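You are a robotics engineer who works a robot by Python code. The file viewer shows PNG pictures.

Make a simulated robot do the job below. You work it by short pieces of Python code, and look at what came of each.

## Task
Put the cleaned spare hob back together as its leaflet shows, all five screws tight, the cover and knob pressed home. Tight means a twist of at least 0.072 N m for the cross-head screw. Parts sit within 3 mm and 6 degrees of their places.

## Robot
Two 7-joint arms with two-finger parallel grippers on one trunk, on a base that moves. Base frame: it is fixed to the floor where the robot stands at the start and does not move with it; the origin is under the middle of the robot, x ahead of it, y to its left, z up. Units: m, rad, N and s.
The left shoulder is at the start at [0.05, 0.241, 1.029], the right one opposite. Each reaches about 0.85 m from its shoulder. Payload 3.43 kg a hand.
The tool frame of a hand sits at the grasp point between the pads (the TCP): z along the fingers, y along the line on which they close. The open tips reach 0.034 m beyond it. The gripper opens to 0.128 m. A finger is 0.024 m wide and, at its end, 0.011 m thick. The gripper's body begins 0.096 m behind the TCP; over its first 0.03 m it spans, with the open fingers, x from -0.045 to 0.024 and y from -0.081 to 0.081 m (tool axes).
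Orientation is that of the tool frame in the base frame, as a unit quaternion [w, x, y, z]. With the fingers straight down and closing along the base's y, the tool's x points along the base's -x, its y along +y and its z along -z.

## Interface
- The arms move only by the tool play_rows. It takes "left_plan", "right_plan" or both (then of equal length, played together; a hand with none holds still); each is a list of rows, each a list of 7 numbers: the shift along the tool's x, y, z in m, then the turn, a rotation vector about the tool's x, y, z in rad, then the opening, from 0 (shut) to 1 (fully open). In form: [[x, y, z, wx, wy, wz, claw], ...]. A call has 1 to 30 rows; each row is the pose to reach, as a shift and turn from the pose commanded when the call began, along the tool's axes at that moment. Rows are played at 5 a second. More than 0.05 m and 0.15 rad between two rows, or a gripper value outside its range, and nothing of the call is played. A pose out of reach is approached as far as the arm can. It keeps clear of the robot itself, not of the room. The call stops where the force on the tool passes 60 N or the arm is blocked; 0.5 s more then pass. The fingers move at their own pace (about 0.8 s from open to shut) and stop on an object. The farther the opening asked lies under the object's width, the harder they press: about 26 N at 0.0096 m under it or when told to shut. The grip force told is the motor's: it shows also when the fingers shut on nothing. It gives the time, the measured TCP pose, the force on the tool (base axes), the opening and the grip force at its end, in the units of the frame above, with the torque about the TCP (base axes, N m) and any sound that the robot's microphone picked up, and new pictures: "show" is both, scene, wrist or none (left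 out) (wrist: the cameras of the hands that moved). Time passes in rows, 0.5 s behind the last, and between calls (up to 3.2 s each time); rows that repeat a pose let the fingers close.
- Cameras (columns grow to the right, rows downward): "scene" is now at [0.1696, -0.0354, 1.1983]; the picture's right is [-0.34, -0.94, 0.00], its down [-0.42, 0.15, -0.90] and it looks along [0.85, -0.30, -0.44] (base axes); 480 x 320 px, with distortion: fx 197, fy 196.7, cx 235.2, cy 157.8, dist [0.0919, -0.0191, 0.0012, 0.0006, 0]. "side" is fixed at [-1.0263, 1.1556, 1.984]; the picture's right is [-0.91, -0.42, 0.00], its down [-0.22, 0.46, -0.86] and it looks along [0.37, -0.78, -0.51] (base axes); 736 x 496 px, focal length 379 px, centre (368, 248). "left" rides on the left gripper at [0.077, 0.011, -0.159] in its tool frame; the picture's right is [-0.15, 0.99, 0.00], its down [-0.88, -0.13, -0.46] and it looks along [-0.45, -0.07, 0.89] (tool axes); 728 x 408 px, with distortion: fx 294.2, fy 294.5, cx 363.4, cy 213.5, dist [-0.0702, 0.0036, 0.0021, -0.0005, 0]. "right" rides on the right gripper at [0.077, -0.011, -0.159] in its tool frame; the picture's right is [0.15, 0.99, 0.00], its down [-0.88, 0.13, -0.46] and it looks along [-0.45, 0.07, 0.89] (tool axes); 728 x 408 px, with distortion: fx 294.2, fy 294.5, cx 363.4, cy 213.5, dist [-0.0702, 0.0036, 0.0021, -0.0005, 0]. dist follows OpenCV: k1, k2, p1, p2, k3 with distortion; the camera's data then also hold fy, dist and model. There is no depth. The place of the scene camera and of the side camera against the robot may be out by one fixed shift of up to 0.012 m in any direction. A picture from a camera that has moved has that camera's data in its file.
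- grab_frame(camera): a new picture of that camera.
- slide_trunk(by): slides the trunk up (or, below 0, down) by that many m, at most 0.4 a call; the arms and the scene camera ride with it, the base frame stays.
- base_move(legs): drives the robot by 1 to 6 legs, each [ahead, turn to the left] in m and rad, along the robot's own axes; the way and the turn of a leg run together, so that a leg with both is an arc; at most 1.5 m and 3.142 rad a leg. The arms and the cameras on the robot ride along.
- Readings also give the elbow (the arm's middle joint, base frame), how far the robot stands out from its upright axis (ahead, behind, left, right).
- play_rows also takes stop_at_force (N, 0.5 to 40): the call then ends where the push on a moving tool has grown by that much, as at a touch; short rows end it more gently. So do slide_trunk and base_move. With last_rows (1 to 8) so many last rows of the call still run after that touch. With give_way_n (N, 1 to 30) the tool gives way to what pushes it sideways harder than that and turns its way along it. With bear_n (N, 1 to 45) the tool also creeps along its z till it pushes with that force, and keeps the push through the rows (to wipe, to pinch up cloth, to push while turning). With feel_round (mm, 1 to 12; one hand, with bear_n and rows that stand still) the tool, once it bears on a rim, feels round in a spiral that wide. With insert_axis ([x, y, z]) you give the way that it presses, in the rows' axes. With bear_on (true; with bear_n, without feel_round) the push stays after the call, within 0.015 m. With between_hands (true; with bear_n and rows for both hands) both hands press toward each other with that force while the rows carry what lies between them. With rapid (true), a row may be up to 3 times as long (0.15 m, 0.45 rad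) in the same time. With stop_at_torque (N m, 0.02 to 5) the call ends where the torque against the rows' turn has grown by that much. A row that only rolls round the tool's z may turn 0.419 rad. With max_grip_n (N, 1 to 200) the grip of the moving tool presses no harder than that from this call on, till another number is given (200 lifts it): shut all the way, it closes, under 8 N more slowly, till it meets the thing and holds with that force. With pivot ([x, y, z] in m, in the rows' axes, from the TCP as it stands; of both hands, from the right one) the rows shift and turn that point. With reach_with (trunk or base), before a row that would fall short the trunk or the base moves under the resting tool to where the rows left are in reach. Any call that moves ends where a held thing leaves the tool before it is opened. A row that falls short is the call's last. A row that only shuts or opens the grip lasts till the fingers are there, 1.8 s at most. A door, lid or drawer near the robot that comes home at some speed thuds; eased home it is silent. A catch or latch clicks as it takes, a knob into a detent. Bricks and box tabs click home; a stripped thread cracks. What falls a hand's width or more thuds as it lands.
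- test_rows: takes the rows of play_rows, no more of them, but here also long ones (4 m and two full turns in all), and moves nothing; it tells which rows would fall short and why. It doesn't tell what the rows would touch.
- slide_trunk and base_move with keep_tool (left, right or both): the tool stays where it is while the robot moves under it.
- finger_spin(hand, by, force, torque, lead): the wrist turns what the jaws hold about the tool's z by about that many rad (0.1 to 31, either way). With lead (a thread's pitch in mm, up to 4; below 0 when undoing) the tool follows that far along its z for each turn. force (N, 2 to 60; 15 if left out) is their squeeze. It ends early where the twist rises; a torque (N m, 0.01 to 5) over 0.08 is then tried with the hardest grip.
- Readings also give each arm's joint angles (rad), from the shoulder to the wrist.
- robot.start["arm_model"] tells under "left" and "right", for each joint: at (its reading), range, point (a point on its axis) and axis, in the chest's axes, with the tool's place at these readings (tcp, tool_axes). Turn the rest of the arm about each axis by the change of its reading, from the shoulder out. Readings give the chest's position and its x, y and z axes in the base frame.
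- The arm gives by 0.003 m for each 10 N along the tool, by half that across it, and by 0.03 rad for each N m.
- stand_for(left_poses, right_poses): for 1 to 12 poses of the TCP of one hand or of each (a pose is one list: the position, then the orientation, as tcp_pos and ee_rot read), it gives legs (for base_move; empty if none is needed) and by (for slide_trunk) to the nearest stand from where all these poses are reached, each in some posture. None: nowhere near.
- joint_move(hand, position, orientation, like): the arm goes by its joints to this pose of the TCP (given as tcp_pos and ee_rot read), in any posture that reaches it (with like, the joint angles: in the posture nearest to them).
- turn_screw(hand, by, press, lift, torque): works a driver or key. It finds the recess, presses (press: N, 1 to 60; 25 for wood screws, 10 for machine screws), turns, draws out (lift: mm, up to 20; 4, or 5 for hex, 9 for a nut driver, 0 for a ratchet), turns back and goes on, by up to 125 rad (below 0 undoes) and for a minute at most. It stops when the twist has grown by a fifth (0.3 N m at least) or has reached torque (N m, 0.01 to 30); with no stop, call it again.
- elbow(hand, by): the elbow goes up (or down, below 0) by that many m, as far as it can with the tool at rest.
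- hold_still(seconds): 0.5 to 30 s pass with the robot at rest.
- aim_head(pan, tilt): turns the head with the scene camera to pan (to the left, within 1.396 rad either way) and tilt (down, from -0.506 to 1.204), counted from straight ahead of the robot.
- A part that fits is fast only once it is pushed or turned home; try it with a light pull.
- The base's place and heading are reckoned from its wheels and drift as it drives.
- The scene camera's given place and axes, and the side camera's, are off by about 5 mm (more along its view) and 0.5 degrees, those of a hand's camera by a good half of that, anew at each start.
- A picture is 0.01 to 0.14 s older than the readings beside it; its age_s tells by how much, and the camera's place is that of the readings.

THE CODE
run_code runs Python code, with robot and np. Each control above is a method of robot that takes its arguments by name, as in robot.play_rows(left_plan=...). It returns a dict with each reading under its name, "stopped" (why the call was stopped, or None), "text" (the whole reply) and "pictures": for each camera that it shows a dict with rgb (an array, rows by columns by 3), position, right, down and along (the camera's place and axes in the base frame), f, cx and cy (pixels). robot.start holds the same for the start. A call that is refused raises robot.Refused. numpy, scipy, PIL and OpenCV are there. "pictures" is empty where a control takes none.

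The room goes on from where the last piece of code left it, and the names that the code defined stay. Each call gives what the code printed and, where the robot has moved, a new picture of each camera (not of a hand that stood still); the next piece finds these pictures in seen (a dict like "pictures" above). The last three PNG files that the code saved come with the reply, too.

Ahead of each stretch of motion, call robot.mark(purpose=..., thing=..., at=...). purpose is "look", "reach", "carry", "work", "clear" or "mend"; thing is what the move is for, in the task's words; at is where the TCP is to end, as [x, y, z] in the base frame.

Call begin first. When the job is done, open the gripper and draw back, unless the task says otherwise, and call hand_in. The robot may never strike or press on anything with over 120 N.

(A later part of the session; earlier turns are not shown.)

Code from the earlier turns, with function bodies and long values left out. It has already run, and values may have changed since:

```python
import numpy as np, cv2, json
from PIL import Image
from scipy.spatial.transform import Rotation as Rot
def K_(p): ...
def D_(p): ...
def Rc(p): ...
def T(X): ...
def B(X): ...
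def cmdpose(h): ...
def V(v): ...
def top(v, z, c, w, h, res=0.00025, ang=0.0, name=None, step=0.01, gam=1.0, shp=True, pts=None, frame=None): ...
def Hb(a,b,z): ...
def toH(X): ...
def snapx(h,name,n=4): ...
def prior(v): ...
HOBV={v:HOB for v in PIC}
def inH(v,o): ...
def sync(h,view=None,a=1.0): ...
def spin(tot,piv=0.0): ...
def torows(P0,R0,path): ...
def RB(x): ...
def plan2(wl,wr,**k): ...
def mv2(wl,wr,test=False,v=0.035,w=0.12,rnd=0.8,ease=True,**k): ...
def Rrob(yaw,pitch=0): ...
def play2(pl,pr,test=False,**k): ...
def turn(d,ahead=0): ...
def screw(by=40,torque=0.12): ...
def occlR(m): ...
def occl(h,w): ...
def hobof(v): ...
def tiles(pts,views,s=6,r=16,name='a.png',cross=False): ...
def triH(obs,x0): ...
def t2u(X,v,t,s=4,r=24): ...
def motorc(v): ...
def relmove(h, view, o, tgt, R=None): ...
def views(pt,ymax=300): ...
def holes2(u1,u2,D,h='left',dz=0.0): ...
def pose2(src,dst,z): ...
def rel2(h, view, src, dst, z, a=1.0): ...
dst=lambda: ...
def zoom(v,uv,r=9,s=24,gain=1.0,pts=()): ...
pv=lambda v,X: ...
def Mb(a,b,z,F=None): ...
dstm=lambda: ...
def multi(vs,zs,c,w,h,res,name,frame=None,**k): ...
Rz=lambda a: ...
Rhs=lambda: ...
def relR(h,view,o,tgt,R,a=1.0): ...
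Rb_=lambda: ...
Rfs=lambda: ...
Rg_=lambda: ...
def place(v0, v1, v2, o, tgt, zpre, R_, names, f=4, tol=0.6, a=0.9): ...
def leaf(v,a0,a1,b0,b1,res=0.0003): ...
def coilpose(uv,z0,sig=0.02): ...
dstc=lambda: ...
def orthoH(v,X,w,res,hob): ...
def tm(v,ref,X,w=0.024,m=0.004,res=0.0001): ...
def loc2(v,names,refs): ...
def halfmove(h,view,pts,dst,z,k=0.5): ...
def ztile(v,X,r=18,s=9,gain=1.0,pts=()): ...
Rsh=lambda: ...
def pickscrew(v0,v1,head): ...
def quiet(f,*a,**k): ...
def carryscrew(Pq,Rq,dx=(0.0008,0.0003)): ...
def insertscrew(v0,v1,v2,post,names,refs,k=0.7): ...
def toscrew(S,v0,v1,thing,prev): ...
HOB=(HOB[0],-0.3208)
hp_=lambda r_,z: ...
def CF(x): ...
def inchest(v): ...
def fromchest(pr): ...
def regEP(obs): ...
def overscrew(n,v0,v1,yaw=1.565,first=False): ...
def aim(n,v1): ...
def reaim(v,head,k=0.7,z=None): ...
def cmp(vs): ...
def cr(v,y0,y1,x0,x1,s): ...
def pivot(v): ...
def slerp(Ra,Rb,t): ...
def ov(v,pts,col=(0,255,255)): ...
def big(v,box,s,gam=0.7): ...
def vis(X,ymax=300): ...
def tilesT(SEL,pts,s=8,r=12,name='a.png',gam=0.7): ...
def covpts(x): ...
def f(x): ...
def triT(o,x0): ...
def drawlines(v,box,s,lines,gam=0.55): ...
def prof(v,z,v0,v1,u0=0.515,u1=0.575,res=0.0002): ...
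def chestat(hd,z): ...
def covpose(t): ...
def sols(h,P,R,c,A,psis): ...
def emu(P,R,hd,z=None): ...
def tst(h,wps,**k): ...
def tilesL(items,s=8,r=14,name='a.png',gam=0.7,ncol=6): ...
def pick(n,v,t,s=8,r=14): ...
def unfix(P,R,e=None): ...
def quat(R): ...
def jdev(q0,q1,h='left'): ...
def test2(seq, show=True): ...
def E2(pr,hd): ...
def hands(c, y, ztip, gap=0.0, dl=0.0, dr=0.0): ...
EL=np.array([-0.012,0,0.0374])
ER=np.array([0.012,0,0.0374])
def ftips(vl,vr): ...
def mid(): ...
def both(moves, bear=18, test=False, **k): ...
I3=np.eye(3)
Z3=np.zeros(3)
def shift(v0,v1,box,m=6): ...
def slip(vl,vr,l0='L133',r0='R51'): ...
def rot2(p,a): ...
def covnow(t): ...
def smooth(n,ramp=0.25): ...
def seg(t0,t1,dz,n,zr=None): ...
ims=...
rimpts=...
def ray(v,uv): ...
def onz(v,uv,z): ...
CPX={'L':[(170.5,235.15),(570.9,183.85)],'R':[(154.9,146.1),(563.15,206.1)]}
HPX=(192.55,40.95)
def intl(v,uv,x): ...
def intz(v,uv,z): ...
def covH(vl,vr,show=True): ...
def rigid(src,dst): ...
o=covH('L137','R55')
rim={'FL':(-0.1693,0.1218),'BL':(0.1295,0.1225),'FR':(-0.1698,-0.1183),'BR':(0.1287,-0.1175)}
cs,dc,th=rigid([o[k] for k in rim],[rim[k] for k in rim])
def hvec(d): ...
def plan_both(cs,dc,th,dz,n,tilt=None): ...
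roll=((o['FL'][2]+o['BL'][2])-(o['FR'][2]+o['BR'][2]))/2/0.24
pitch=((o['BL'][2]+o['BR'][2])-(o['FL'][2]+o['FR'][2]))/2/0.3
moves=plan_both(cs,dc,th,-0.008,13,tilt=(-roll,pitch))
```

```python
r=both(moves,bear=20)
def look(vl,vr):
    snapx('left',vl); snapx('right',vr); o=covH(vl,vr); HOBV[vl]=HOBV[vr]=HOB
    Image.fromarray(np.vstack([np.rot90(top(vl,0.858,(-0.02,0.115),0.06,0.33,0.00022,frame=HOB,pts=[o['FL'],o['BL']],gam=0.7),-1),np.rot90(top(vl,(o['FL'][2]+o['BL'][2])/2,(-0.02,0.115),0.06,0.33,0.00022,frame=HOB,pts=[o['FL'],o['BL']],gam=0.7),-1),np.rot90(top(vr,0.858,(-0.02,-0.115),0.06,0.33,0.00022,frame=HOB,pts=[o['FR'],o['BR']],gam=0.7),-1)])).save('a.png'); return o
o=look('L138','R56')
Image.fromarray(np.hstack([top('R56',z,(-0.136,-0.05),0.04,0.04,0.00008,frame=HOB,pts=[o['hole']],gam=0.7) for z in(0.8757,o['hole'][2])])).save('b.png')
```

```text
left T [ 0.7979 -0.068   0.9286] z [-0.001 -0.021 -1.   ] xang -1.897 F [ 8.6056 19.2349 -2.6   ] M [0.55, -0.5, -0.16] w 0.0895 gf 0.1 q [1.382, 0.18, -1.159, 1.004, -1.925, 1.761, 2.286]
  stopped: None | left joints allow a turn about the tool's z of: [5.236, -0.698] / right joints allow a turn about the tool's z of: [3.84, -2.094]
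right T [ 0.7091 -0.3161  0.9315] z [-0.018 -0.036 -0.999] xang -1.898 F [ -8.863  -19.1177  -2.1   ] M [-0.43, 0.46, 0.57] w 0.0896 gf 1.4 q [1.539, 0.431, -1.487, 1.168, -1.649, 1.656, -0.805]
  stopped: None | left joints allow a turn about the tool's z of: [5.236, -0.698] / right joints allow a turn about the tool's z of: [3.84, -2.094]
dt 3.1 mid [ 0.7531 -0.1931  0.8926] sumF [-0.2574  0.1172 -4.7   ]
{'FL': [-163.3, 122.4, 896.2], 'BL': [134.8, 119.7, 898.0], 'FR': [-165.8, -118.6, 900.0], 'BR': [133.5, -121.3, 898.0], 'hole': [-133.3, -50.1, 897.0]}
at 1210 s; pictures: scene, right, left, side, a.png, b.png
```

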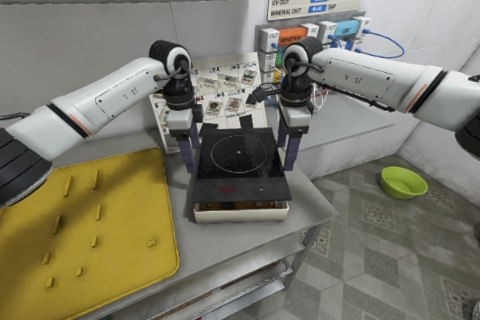

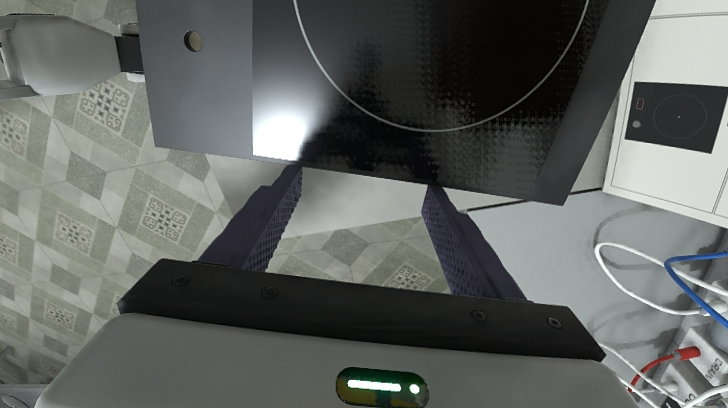

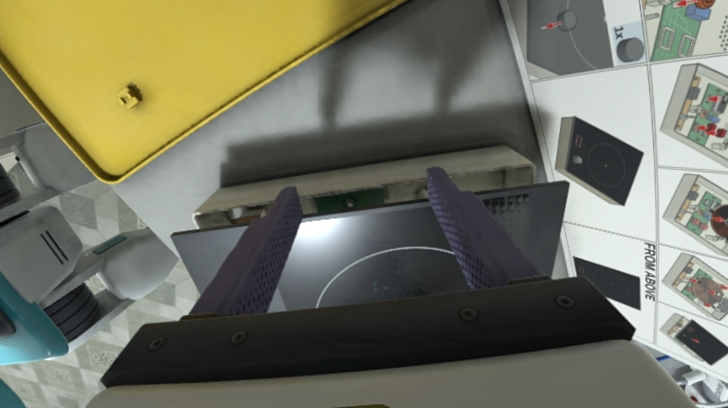

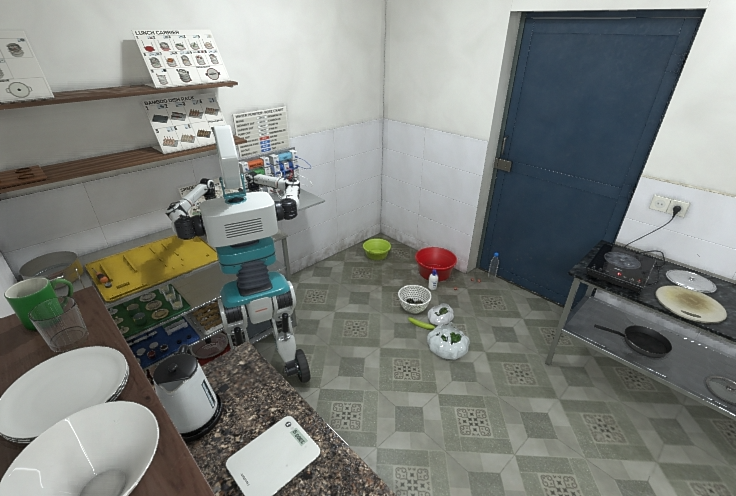

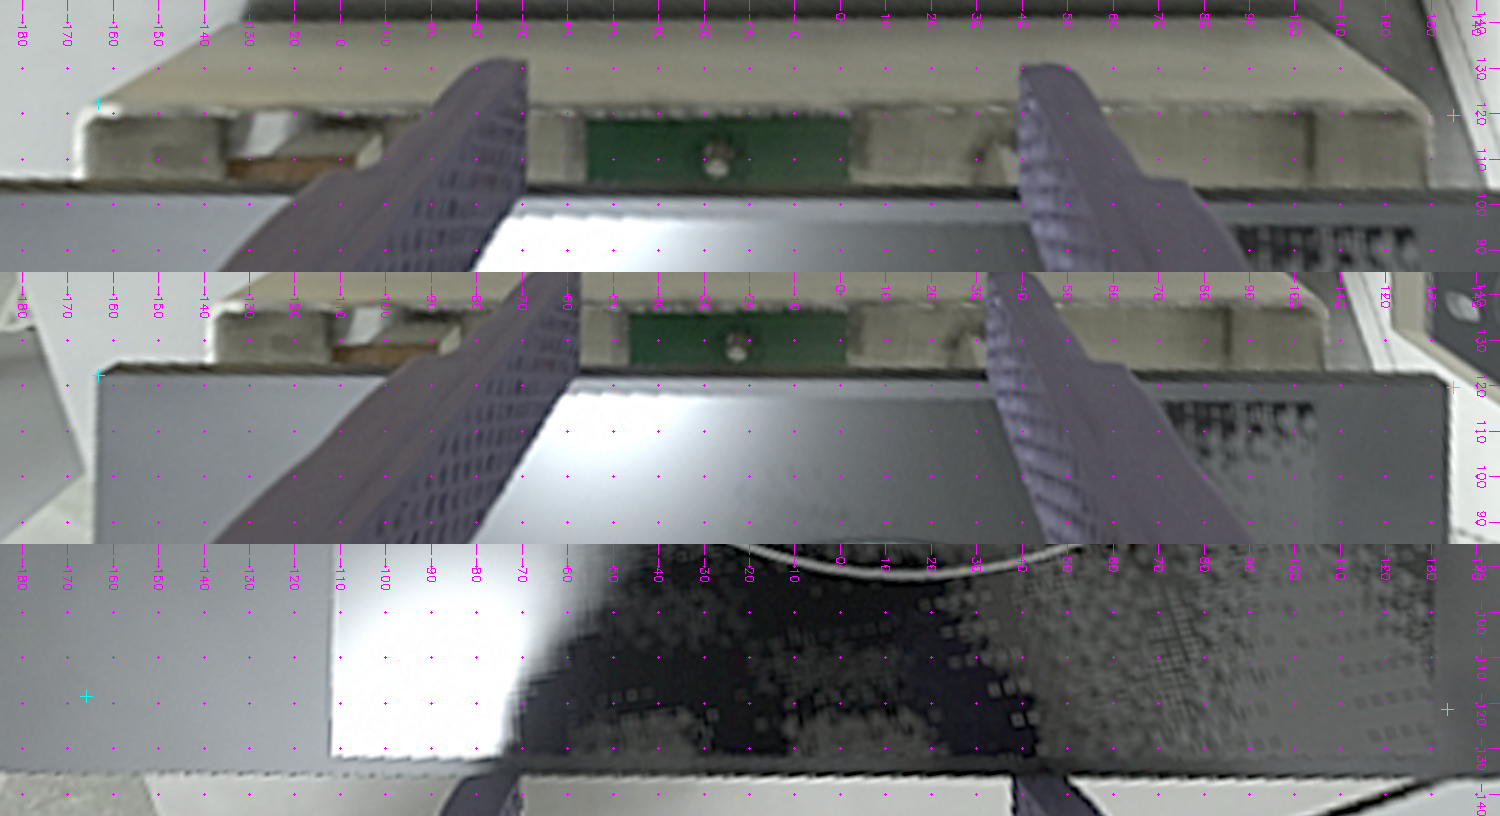

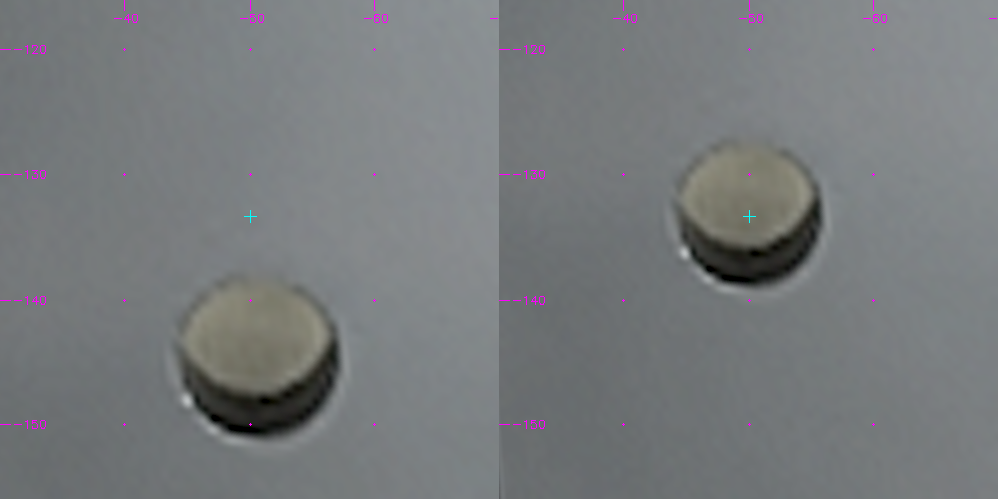

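```python
moves=plan_both(np.array([-0.0146,0.121]),np.array([-0.0044,0.0010]),0.009,-0.012,6,tilt=(0.007,0))
r=both(moves,bear=20,stop_at_force=5)
o=look('L139','R57')
Image.fromarray(np.hstack([top('R57',z,(-0.136,-0.05),0.04,0.04,0.00008,frame=HOB,pts=[o['hole']],gam=0.7) for z in(0.8757,o['hole'][2])])).save('b.png')
```

```text
left T [ 0.7942 -0.0641  0.9176] z [ 0.    -0.017 -1.   ] xang -1.889 F [ 9.295  17.6778 -3.6   ] M [0.49, -0.5, -0.2] w 0.0895 gf 0.1 q [1.358, 0.195, -1.166, 1.037, -1.932, 1.749, 2.311]
  stopped: None | left joints allow a turn about the tool's z of: [5.236, -0.698] / right joints allow a turn about the tool's z of: [3.84, -2.094]
right T [ 0.7069 -0.3141  0.9194] z [-0.015 -0.033 -0.999] xang -1.889 F [ -8.0201 -18.8023  -2.9   ] M [-0.41, 0.53, 0.6] w 0.0896 gf 1.3 q [1.52, 0.438, -1.492, 1.183, -1.658, 1.635, -0.803]
  stopped: None | left joints allow a turn about the tool's z of: [5.236, -0.698] / right joints allow a turn about the tool's z of: [3.84, -2.094]
dt 1.6 mid [ 0.7503 -0.19    0.881 ] sumF [ 1.2749 -1.1246 -6.5   ]
{'FL': [-167.5, 122.5, 884.7], 'BL': [130.7, 122.4, 886.5], 'FR': [-167.9, -119.1, 887.9], 'BR': [131.4, -119.3, 886.5], 'hole': [-136.0, -50.3, 885.3]}
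at 1212 s; pictures: scene, right, left, side, a.png, b.png
```

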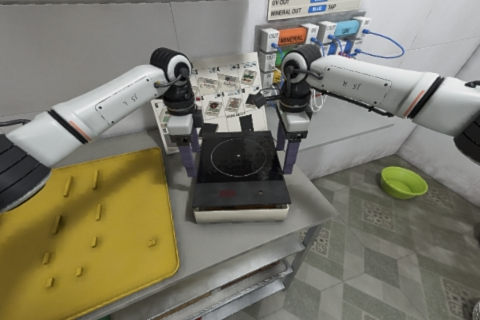

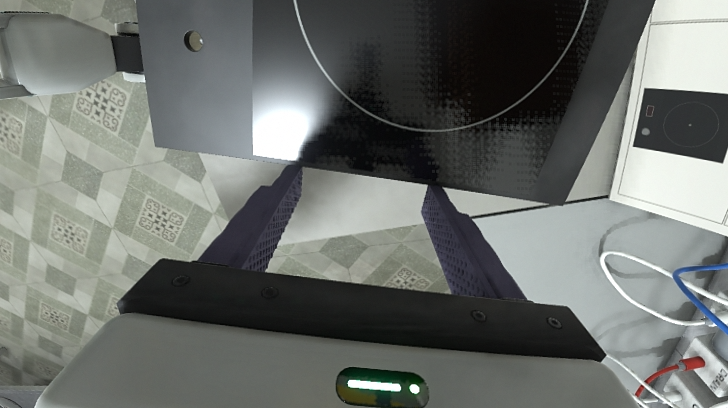

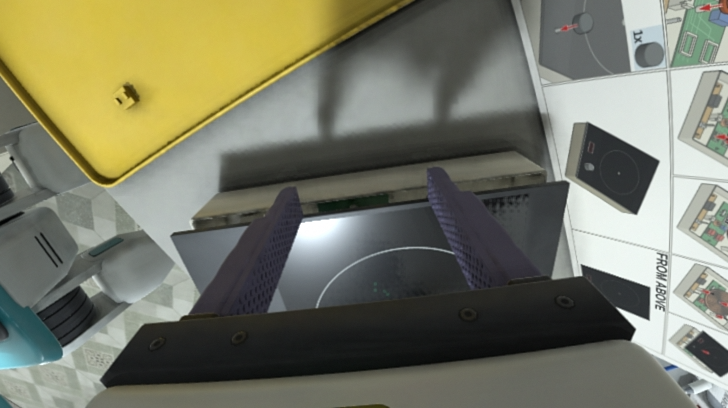

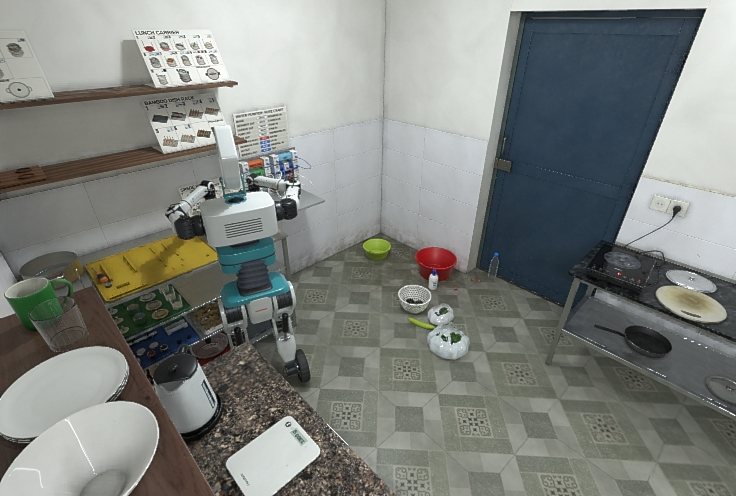

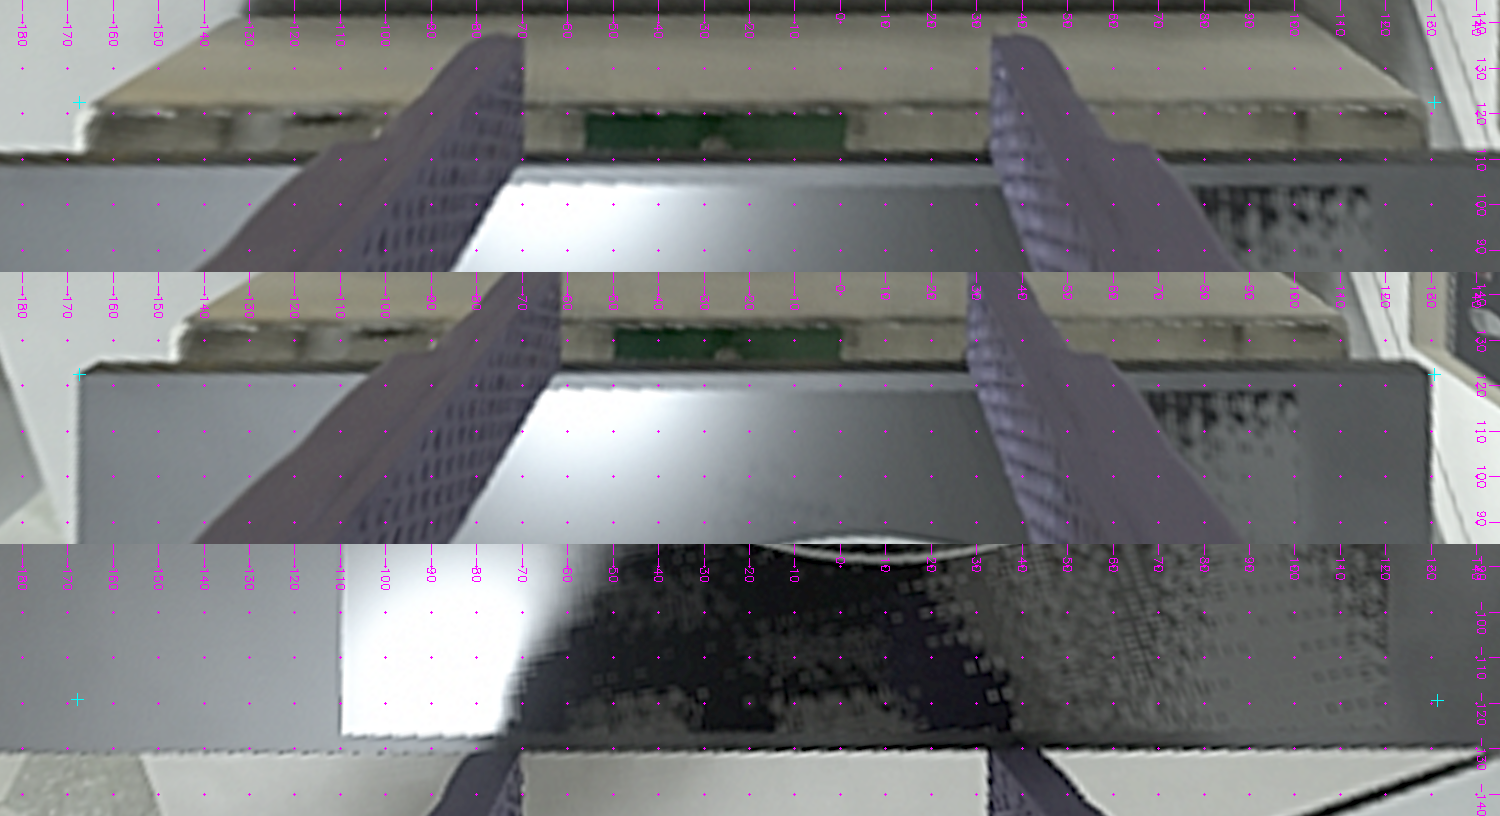

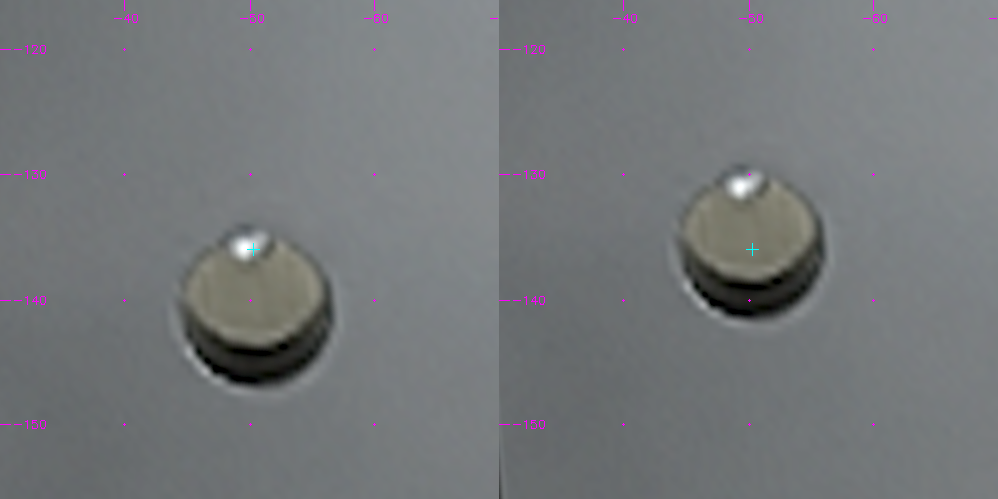

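```python
zs=np.r_[np.cumsum(np.full(6,0.002)),0.012+np.cumsum(np.full(17,0.0008))]
moves=[(hvec([-0.0005*min(1,z/0.008),-0.0003*min(1,z/0.008),-z]),I3) for z in zs]
r=both(moves,bear=20,stop_at_force=3.5)
o=look('L140','R58')
Image.fromarray(np.hstack([top('R58',z,(-0.136,-0.05),0.04,0.04,0.00008,frame=HOB,pts=[o['hole']],gam=0.7) for z in(0.8757,o['hole'][2])])).save('b.png')
```

```text
left T [ 0.7913 -0.0642  0.8961] z [ 0.    -0.011 -1.   ] xang -1.889 F [-0.3396 -0.2338  0.4   ] M [-0.01, -0.05, 0.01] w 0.0896 gf 0.1 q [1.33, 0.195, -1.187, 1.035, -1.944, 1.714, 2.311]
  stopped: stopped in row 20 (left hand): the force on the tool changed by as much as was asked; the commanded pose now lies on the row's line, as far along as the tool got | left joints allow a turn about the tool's z of: [5.236, -0.698] / right joints allow a turn about the tool's z of: [3.84, -2.094] / stopped in row 20 (left hand): the force on the tool changed by as much as was asked; the commanded pose now lies on the row's line, as far along as the tool got
right T [ 0.7075 -0.314   0.8989] z [-0.016 -0.037 -0.999] xang -1.886 F [0.0236 0.2224 1.    ] M [-0.01, -0.01, 0.02] w 0.0887 gf 0.0 q [1.489, 0.435, -1.51, 1.183, -1.677, 1.597, -0.805]
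  stopped: stopped in row 20 (left hand): the force on the tool changed by as much as was asked; the commanded pose now lies on the row's line, as far along as the tool got | left joints allow a turn about the tool's z of: [5.236, -0.698] / right joints allow a turn about the tool's z of: [3.84, -2.094] / stopped in row 20 (left hand): the force on the tool changed by as much as was asked; the commanded pose now lies on the row's line, as far along as the tool got
dt 4.4 mid [ 0.7491 -0.19    0.8599] sumF [-0.316  -0.0115  1.4   ]
{'FL': [-169.0, 121.7, 864.1], 'BL': [129.1, 121.6, 866.0], 'FR': [-167.6, -118.6, 866.8], 'BR': [131.7, -117.8, 865.7], 'hole': [-135.9, -49.7, 863.9]}
at 1216 s; pictures: scene, right, left, side, a.png, b.png
```

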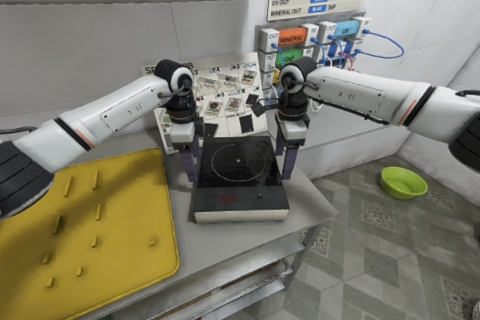

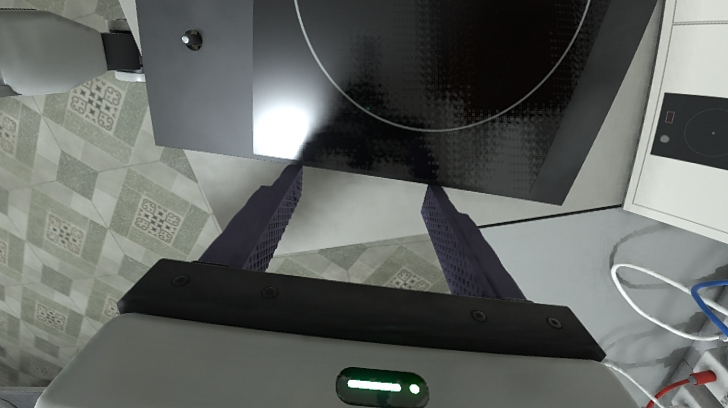

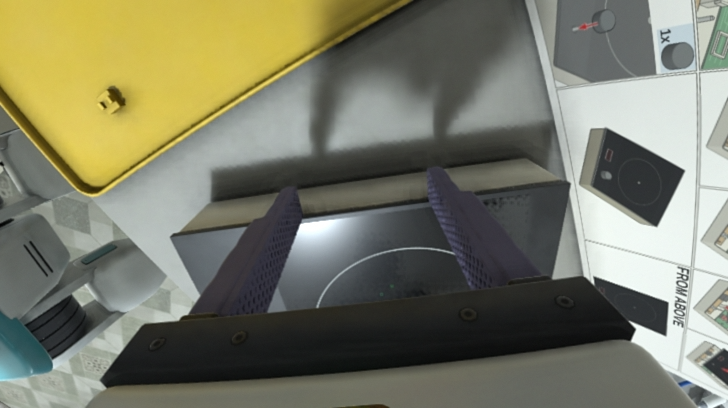

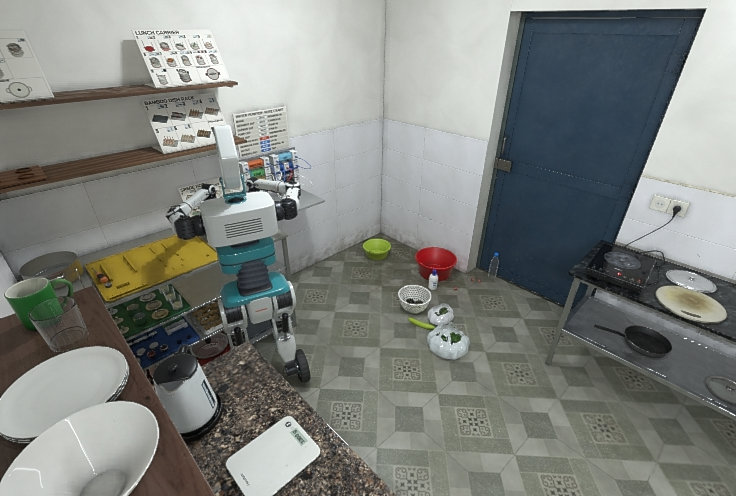

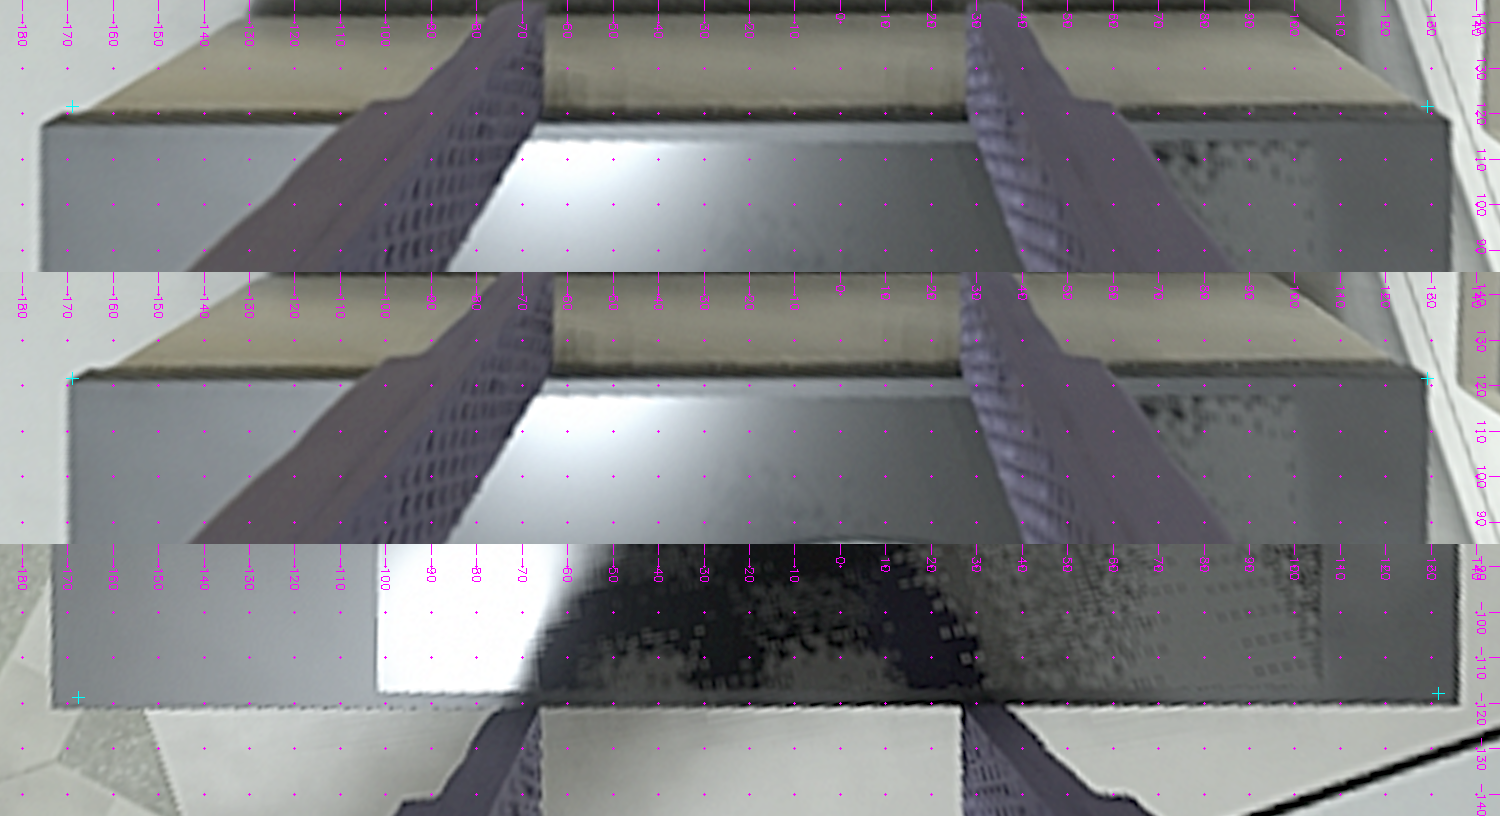

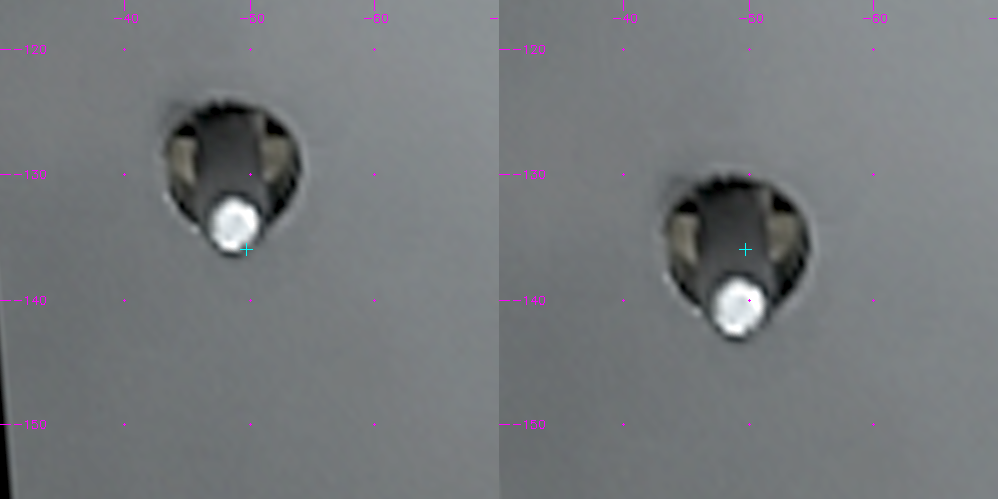

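```python
sync('left','L140'); sync('right','R58')
cc=Hb(-0.0195,0.0017,0)[:2]; TILT=0.0
(Pl0,Rl0),(Pr0,Rr0)=cmdpose('left'),cmdpose('right')
ob=hvec([0,0.002,0]); (Pl1,Rl1),(Pr1,Rr1)=hands(cc,HOB[1],0.872,gap=-0.026); (Pl2,_),(Pr2,_)=hands(cc,HOB[1],0.8675,gap=-0.026)
robot.mark(purpose='work',thing='cover',at=(Pl2-[0,0,0.004]).tolist())
pl=[(Pl0+ob+[0,0,0.004],Rl0,.7),(Pl0+ob+[0,0,0.011],Rl0,.7),(Pl0*0.75+Pl1*0.25+[0,0,0.011],slerp(Rl0,Rl1,.4),.7),(Pl0*0.25+Pl1*0.75+[0,0,0.005],slerp(Rl0,Rl1,.8),.7),(Pl1,Rl1,.7),(Pl2,Rl1,.7)]
pr=[(Pr0-ob+[0,0,0.004],Rr0,.7),(Pr0-ob+[0,0,0.011],Rr0,.7),(Pr0*0.75+Pr1*0.25+[0,0,0.011],slerp(Rr0,Rr1,.4),.7),(Pr0*0.25+Pr1*0.75+[0,0,0.005],slerp(Rr0,Rr1,.8),.7),(Pr1,Rr1,.7),(Pr2,Rr1,.7)]
for i in range(12):
    pl.append((Pl2-[0,0,0.001*(i+1)],Rl1,.7)); pr.append((Pr2-[0,0,0.001*(i+1)],Rr1,.7))
r=play2(pl,pr,stop_at_force=25)
snapx('left','L141'); snapx('right','R59'); ftips('L141','R59')
```

```text
left T [ 0.7826 -0.0903  0.9001] z [ 0.    -0.003 -1.   ] xang -1.890 F [ 2.7263 -1.0087 11.    ] M [0.26, 0.07, 0.0] w 0.0894 gf 0.0 q [1.349, 0.113, -1.201, 0.96, -1.948, 1.714, 2.323]
  stopped: None | left joints allow a turn about the tool's z of: [5.236, -0.698] / right joints allow a turn about the tool's z of: [3.84, -2.094] / heard: snap
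right T [ 0.716  -0.2912  0.9009] z [ 0.  0. -1.] xang -1.895 F [-0.7034 -1.5444 14.    ] M [0.1, 0.35, 0.03] w 0.0886 gf 0.0 q [1.48, 0.396, -1.492, 1.154, -1.663, 1.578, -0.785]
  stopped: None | left joints allow a turn about the tool's z of: [5.236, -0.698] / right joints allow a turn about the tool's z of: [3.84, -2.094] / heard: snap
L141 [[0.7312, -0.0862, 0.8634], [0.8261, -0.1176, 0.8635]] [-0.    -0.004 -1.   ]
R59 [[0.6719, -0.2641, 0.8634], [0.7667, -0.2961, 0.8633]] [ 0.     0.001 -1.   ]
at 1221 s; pictures: scene, right, left, side
```

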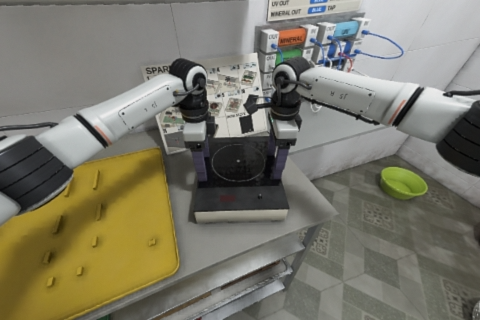

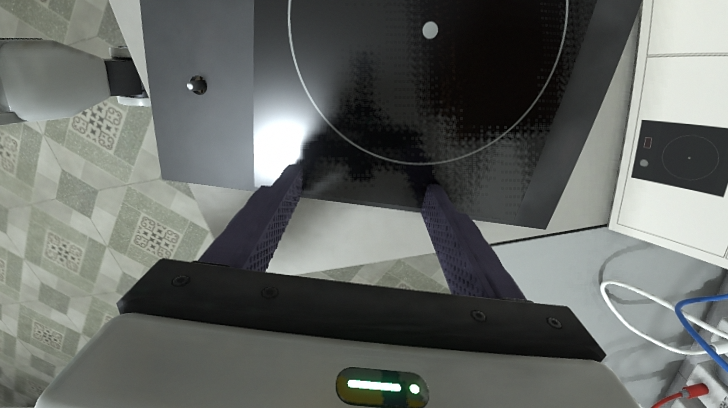

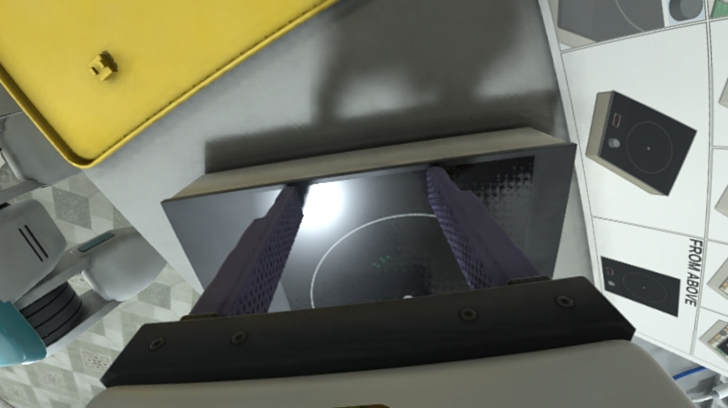

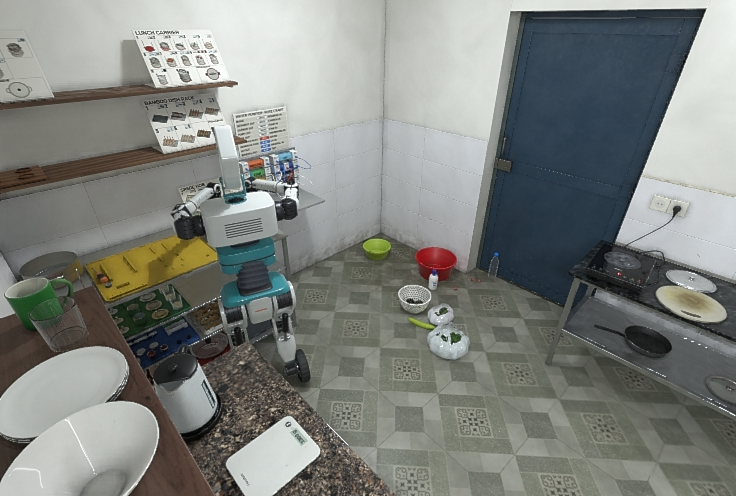

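```python
Image.fromarray(np.vstack([big(v,(150,130,600,260),3.2) for v in('L140','L141')])).save('b.png')
TILT=0.025
(Pl0,Rl0),(Pr0,Rr0)=cmdpose('left'),cmdpose('right')
Lq=[hands(cc,HOB[1],z,gap=g) for z,g in((0.865,-0.026),(0.870,-0.022),(0.872,-0.010),(0.870,0.001),(0.865,0.004),(0.861,0.0035),(0.8595,0.003))]
pl=[(a[0],slerp(Rl0,a[1],min(1,i/3)),.7) for i,(a,b) in enumerate(Lq)]; pr=[(b[0],slerp(Rr0,b[1],min(1,i/3)),.7) for i,(a,b) in enumerate(Lq)]
r=play2(pl,pr); RC={'left':pl[-1][1].copy(),'right':pr[-1][1].copy()}
snapx('left','L142'); snapx('right','R60'); ftips('L142','R60'); print(inH('L142',EL),inH('R60',ER))
```

```text
left T [ 0.7921 -0.0609  0.89  ] z [-0.011 -0.029 -1.   ] xang -1.890 F [-0.1873 -0.0701  0.    ] M [-0.02, -0.05, -0.01] w 0.0897 gf 0.0 q [1.316, 0.213, -1.187, 1.042, -1.932, 1.696, 2.3]
  stopped: None | left joints allow a turn about the tool's z of: [5.236, -0.698] / right joints allow a turn about the tool's z of: [3.84, -2.094]
right T [ 0.7045 -0.3216  0.8867] z [ 0.012  0.027 -1.   ] xang -1.886 F [-0.1172 -0.2574 -0.1   ] M [0.0, 0.01, 0.02] w 0.0887 gf 0.1 q [1.452, 0.494, -1.484, 1.215, -1.66, 1.543, -0.833]
  stopped: None | left joints allow a turn about the tool's z of: [5.236, -0.698] / right joints allow a turn about the tool's z of: [3.84, -2.094]
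L142 [[0.7406, -0.0582, 0.8536], [0.8355, -0.0897, 0.8536]] [-0.01  -0.029 -1.   ]
R60 [[0.6606, -0.2932, 0.8509], [0.7557, -0.3243, 0.8511]] [ 0.011  0.026 -1.   ]
[-19.3659 125.0733 853.5933] [ -21.1489 -122.9353  851.0017]
at 1223 s; pictures: scene, right, left, side, b.png
```

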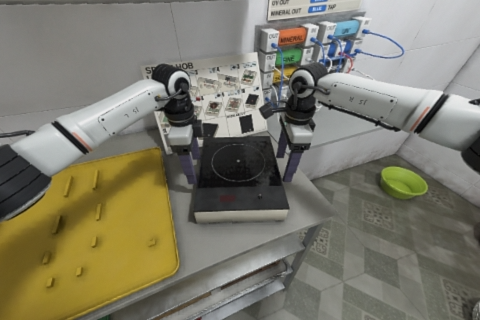

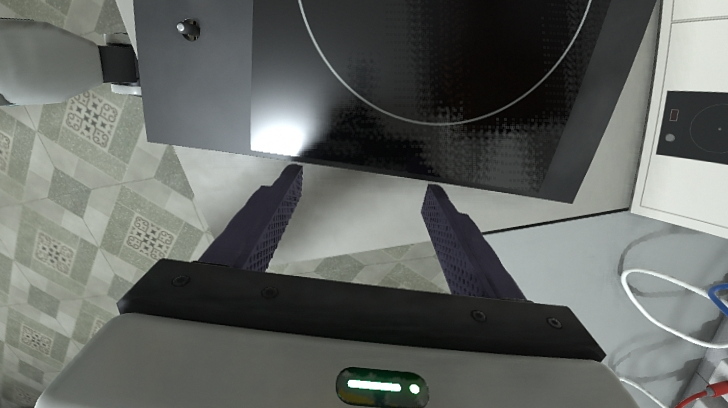

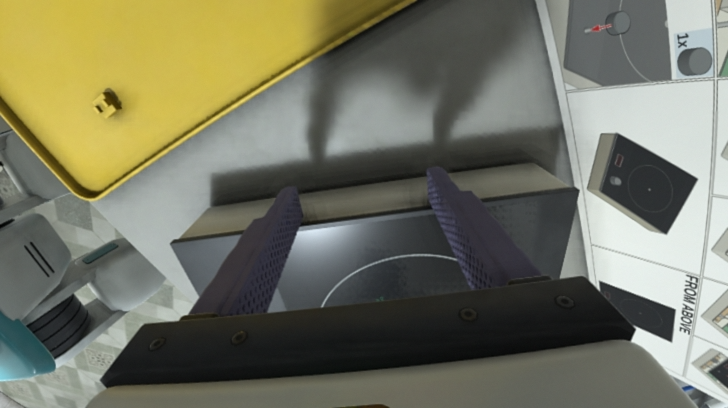

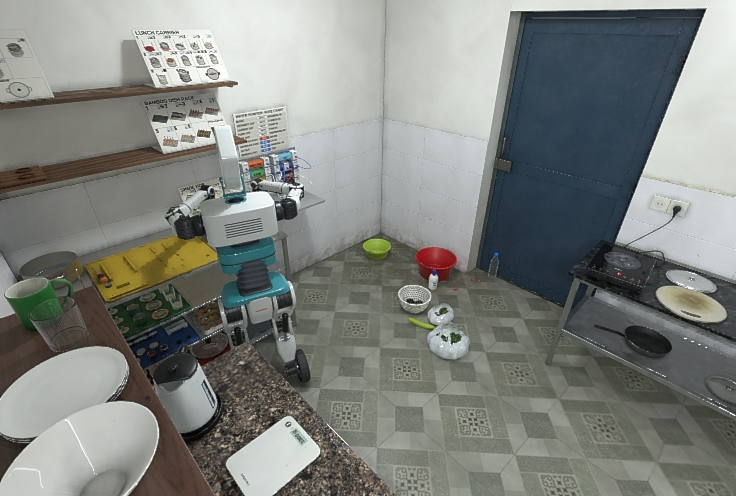

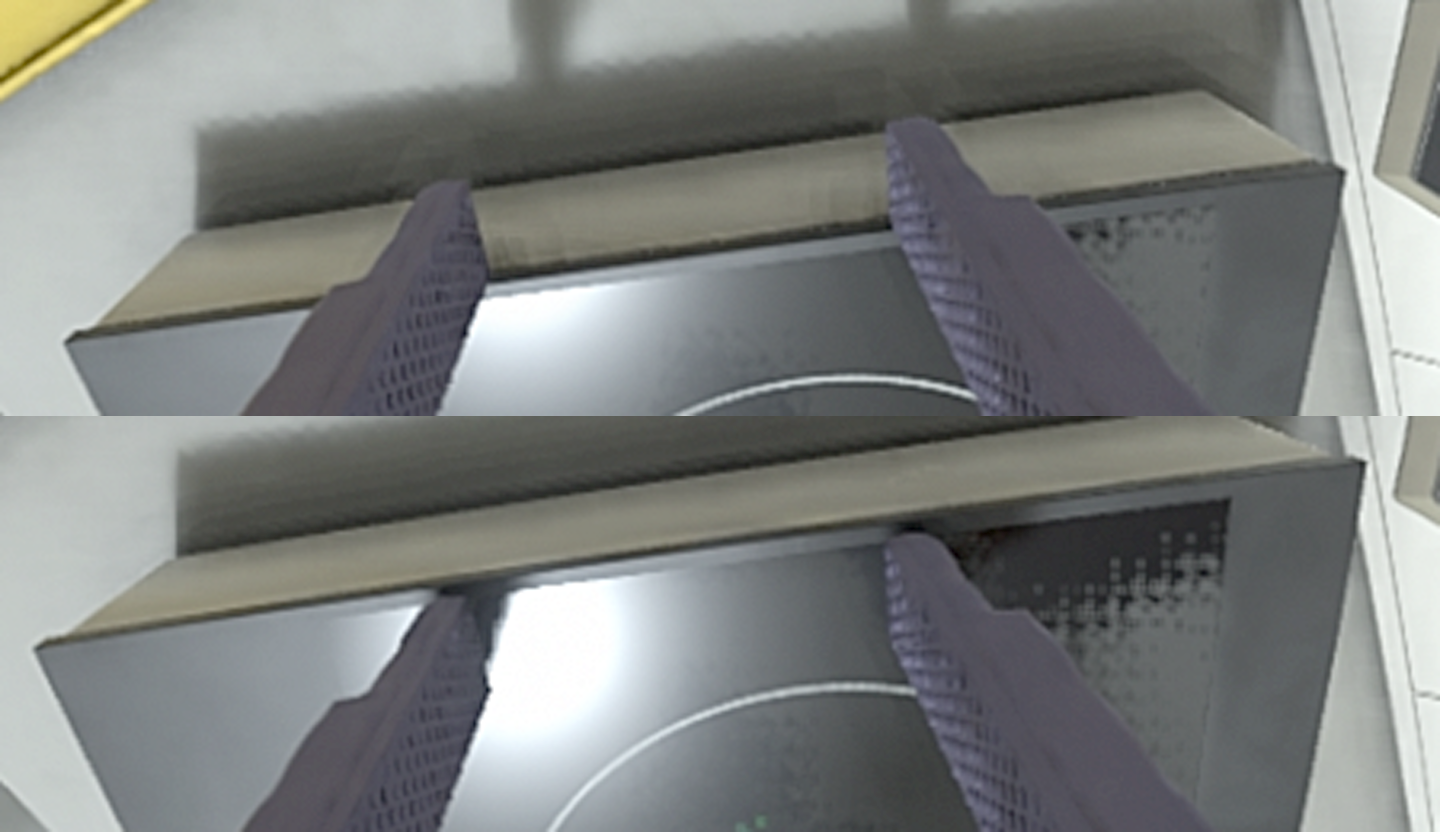

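```python
sync('left','L142'); sync('right','R60')
a,b=hands(cc+np.array([0,0]),HOB[1],0.8592,gap=0.002)
r=mv2([(a[0],a[1],.7)],[(b[0],b[1],.7)],v=0.005,ease=False); RC={'left':a[1].copy(),'right':b[1].copy()}
r=both([(Z3,I3)]*6,bear=18)
snapx('left','L143'); snapx('right','R61'); ftips('L143','R61'); print(inH('L143',EL),inH('R61',ER))
```

```text
left T [ 0.7916 -0.0634  0.8956] z [-0.008 -0.017 -1.   ] xang -1.890 F [0.4218 0.5849 0.9   ] M [-0.01, -0.02, 0.0] w 0.0897 gf 0.0 q [1.328, 0.204, -1.189, 1.035, -1.932, 1.71, 2.304]
  stopped: None | left joints allow a turn about the tool's z of: [5.236, -0.698] / right joints allow a turn about the tool's z of: [3.84, -2.094]
right T [ 0.7082 -0.3172  0.8951] z [ 0.011  0.026 -1.   ] xang -1.895 F [-0.5263  0.5505 -0.9   ] M [-0.02, 0.01, 0.01] w 0.0887 gf 0.1 q [1.466, 0.48, -1.478, 1.201, -1.653, 1.557, -0.824]
  stopped: None | left joints allow a turn about the tool's z of: [5.236, -0.698] / right joints allow a turn about the tool's z of: [3.84, -2.094]
left T [ 0.7912 -0.0654  0.8955] z [ 0.001  0.013 -1.   ] xang -1.889 F [ 4.1807 18.2201  1.1   ] M [0.41, -0.27, -0.22] w 0.0898 gf 0.3 q [1.339, 0.175, -1.204, 1.005, -1.948, 1.723, 2.307]
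  stopped: None | left joints allow a turn about the tool's z of: [5.236, -0.698] / right joints allow a turn about the tool's z of: [3.84, -2.094]
right T [ 0.7086 -0.3152  0.8946] z [-0.001 -0.004 -1.   ] xang -1.889 F [ -5.5728 -17.3529   0.3   ] M [-0.44, 0.29, 0.49] w 0.0892 gf 0.0 q [1.47, 0.456, -1.491, 1.185, -1.67, 1.571, -0.82]
  stopped: None | left joints allow a turn about the tool's z of: [5.236, -0.698] / right joints allow a turn about the tool's z of: [3.84, -2.094]
dt 1.4 mid [ 0.7499 -0.1901  0.8576] sumF [-1.3921  0.8672  1.4   ]
L143 [[0.7404, -0.0609, 0.8586], [0.8354, -0.0921, 0.8584]] [ 0.001  0.012 -1.   ]
R61 [[0.6642, -0.289, 0.8576], [0.7591, -0.3203, 0.8577]] [-0.001 -0.003 -1.   ]
[-18.6427 122.6232 858.5103] [ -19.0814 -117.9652  857.6601]
at 1225 s; pictures: scene, right, left, side
```

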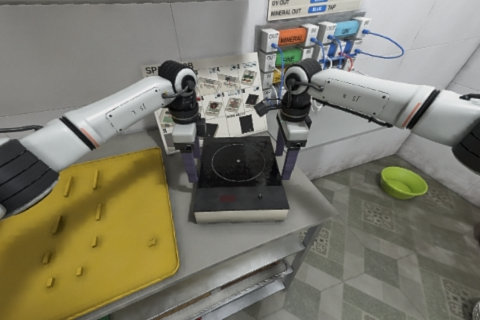

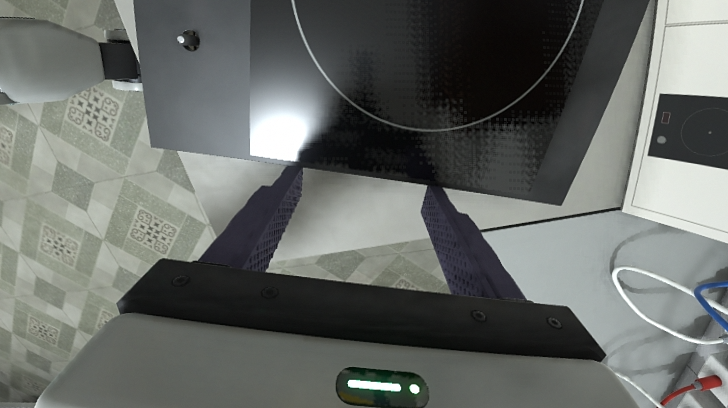

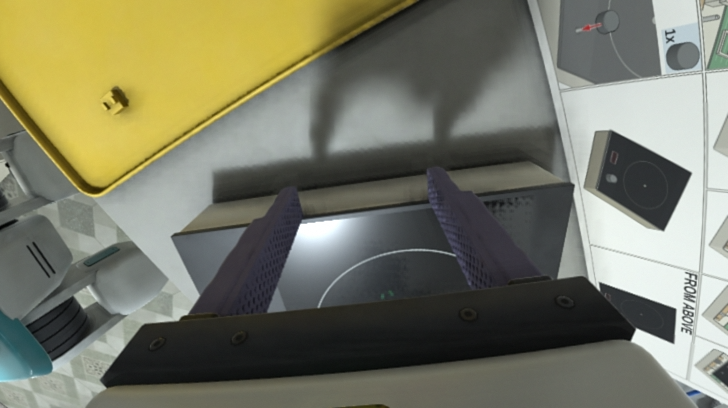

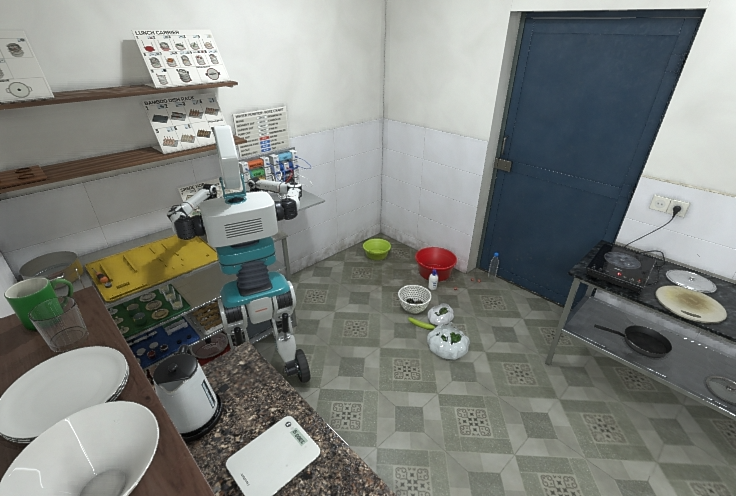

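```python
r=both([(np.array([0,0,z]),I3) for z in(0.001,0.002,0.003,0.0035,0.0035,0.0035,0.0035)],bear=18)
snapx('left','L144'); snapx('right','R62'); ftips('L144','R62')
Image.fromarray(np.vstack([big(v,(150,140,600,250),3.2) for v in('L143','L144')])).save('b.png')
print(shift('L143','L144',(175,190,250,245)),shift('L143','L144',(500,150,580,200)),shift('R61','R62',(172,26,206,56)))
```

```text
left T [ 0.7915 -0.0656  0.8955] z [ 0.001  0.013 -1.   ] xang -1.890 F [ 3.5015 17.7524 -3.8   ] M [0.38, -0.44, -0.2] w 0.0898 gf 0.8 q [1.339, 0.176, -1.206, 1.009, -1.948, 1.724, 2.309]
  stopped: None | left joints allow a turn about the tool's z of: [5.236, -0.698] / right joints allow a turn about the tool's z of: [3.84, -2.094]
right T [ 0.7087 -0.315   0.8946] z [-0.001 -0.007 -1.   ] xang -1.890 F [ -4.1787 -15.6569  -4.8   ] M [-0.51, 0.25, 0.43] w 0.0892 gf 0.2 q [1.471, 0.456, -1.492, 1.19, -1.672, 1.573, -0.815]
  stopped: None | left joints allow a turn about the tool's z of: [5.236, -0.698] / right joints allow a turn about the tool's z of: [3.84, -2.094]
dt 1.6 mid [ 0.7501 -0.1902  0.8575] sumF [-0.6772  2.0956 -8.6   ]
L144 [[0.7404, -0.061, 0.8589], [0.8353, -0.0923, 0.8586]] [ 0.001  0.014 -1.   ]
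R62 [[0.6642, -0.2889, 0.8575], [0.7591, -0.3203, 0.8576]] [-0.001 -0.006 -1.   ]
(0.0, 0.0, 1.0) (-0.125, 0.0, 1.0) (-0.125, 0.125, 0.99)
at 1226 s; pictures: scene, side, b.png
```

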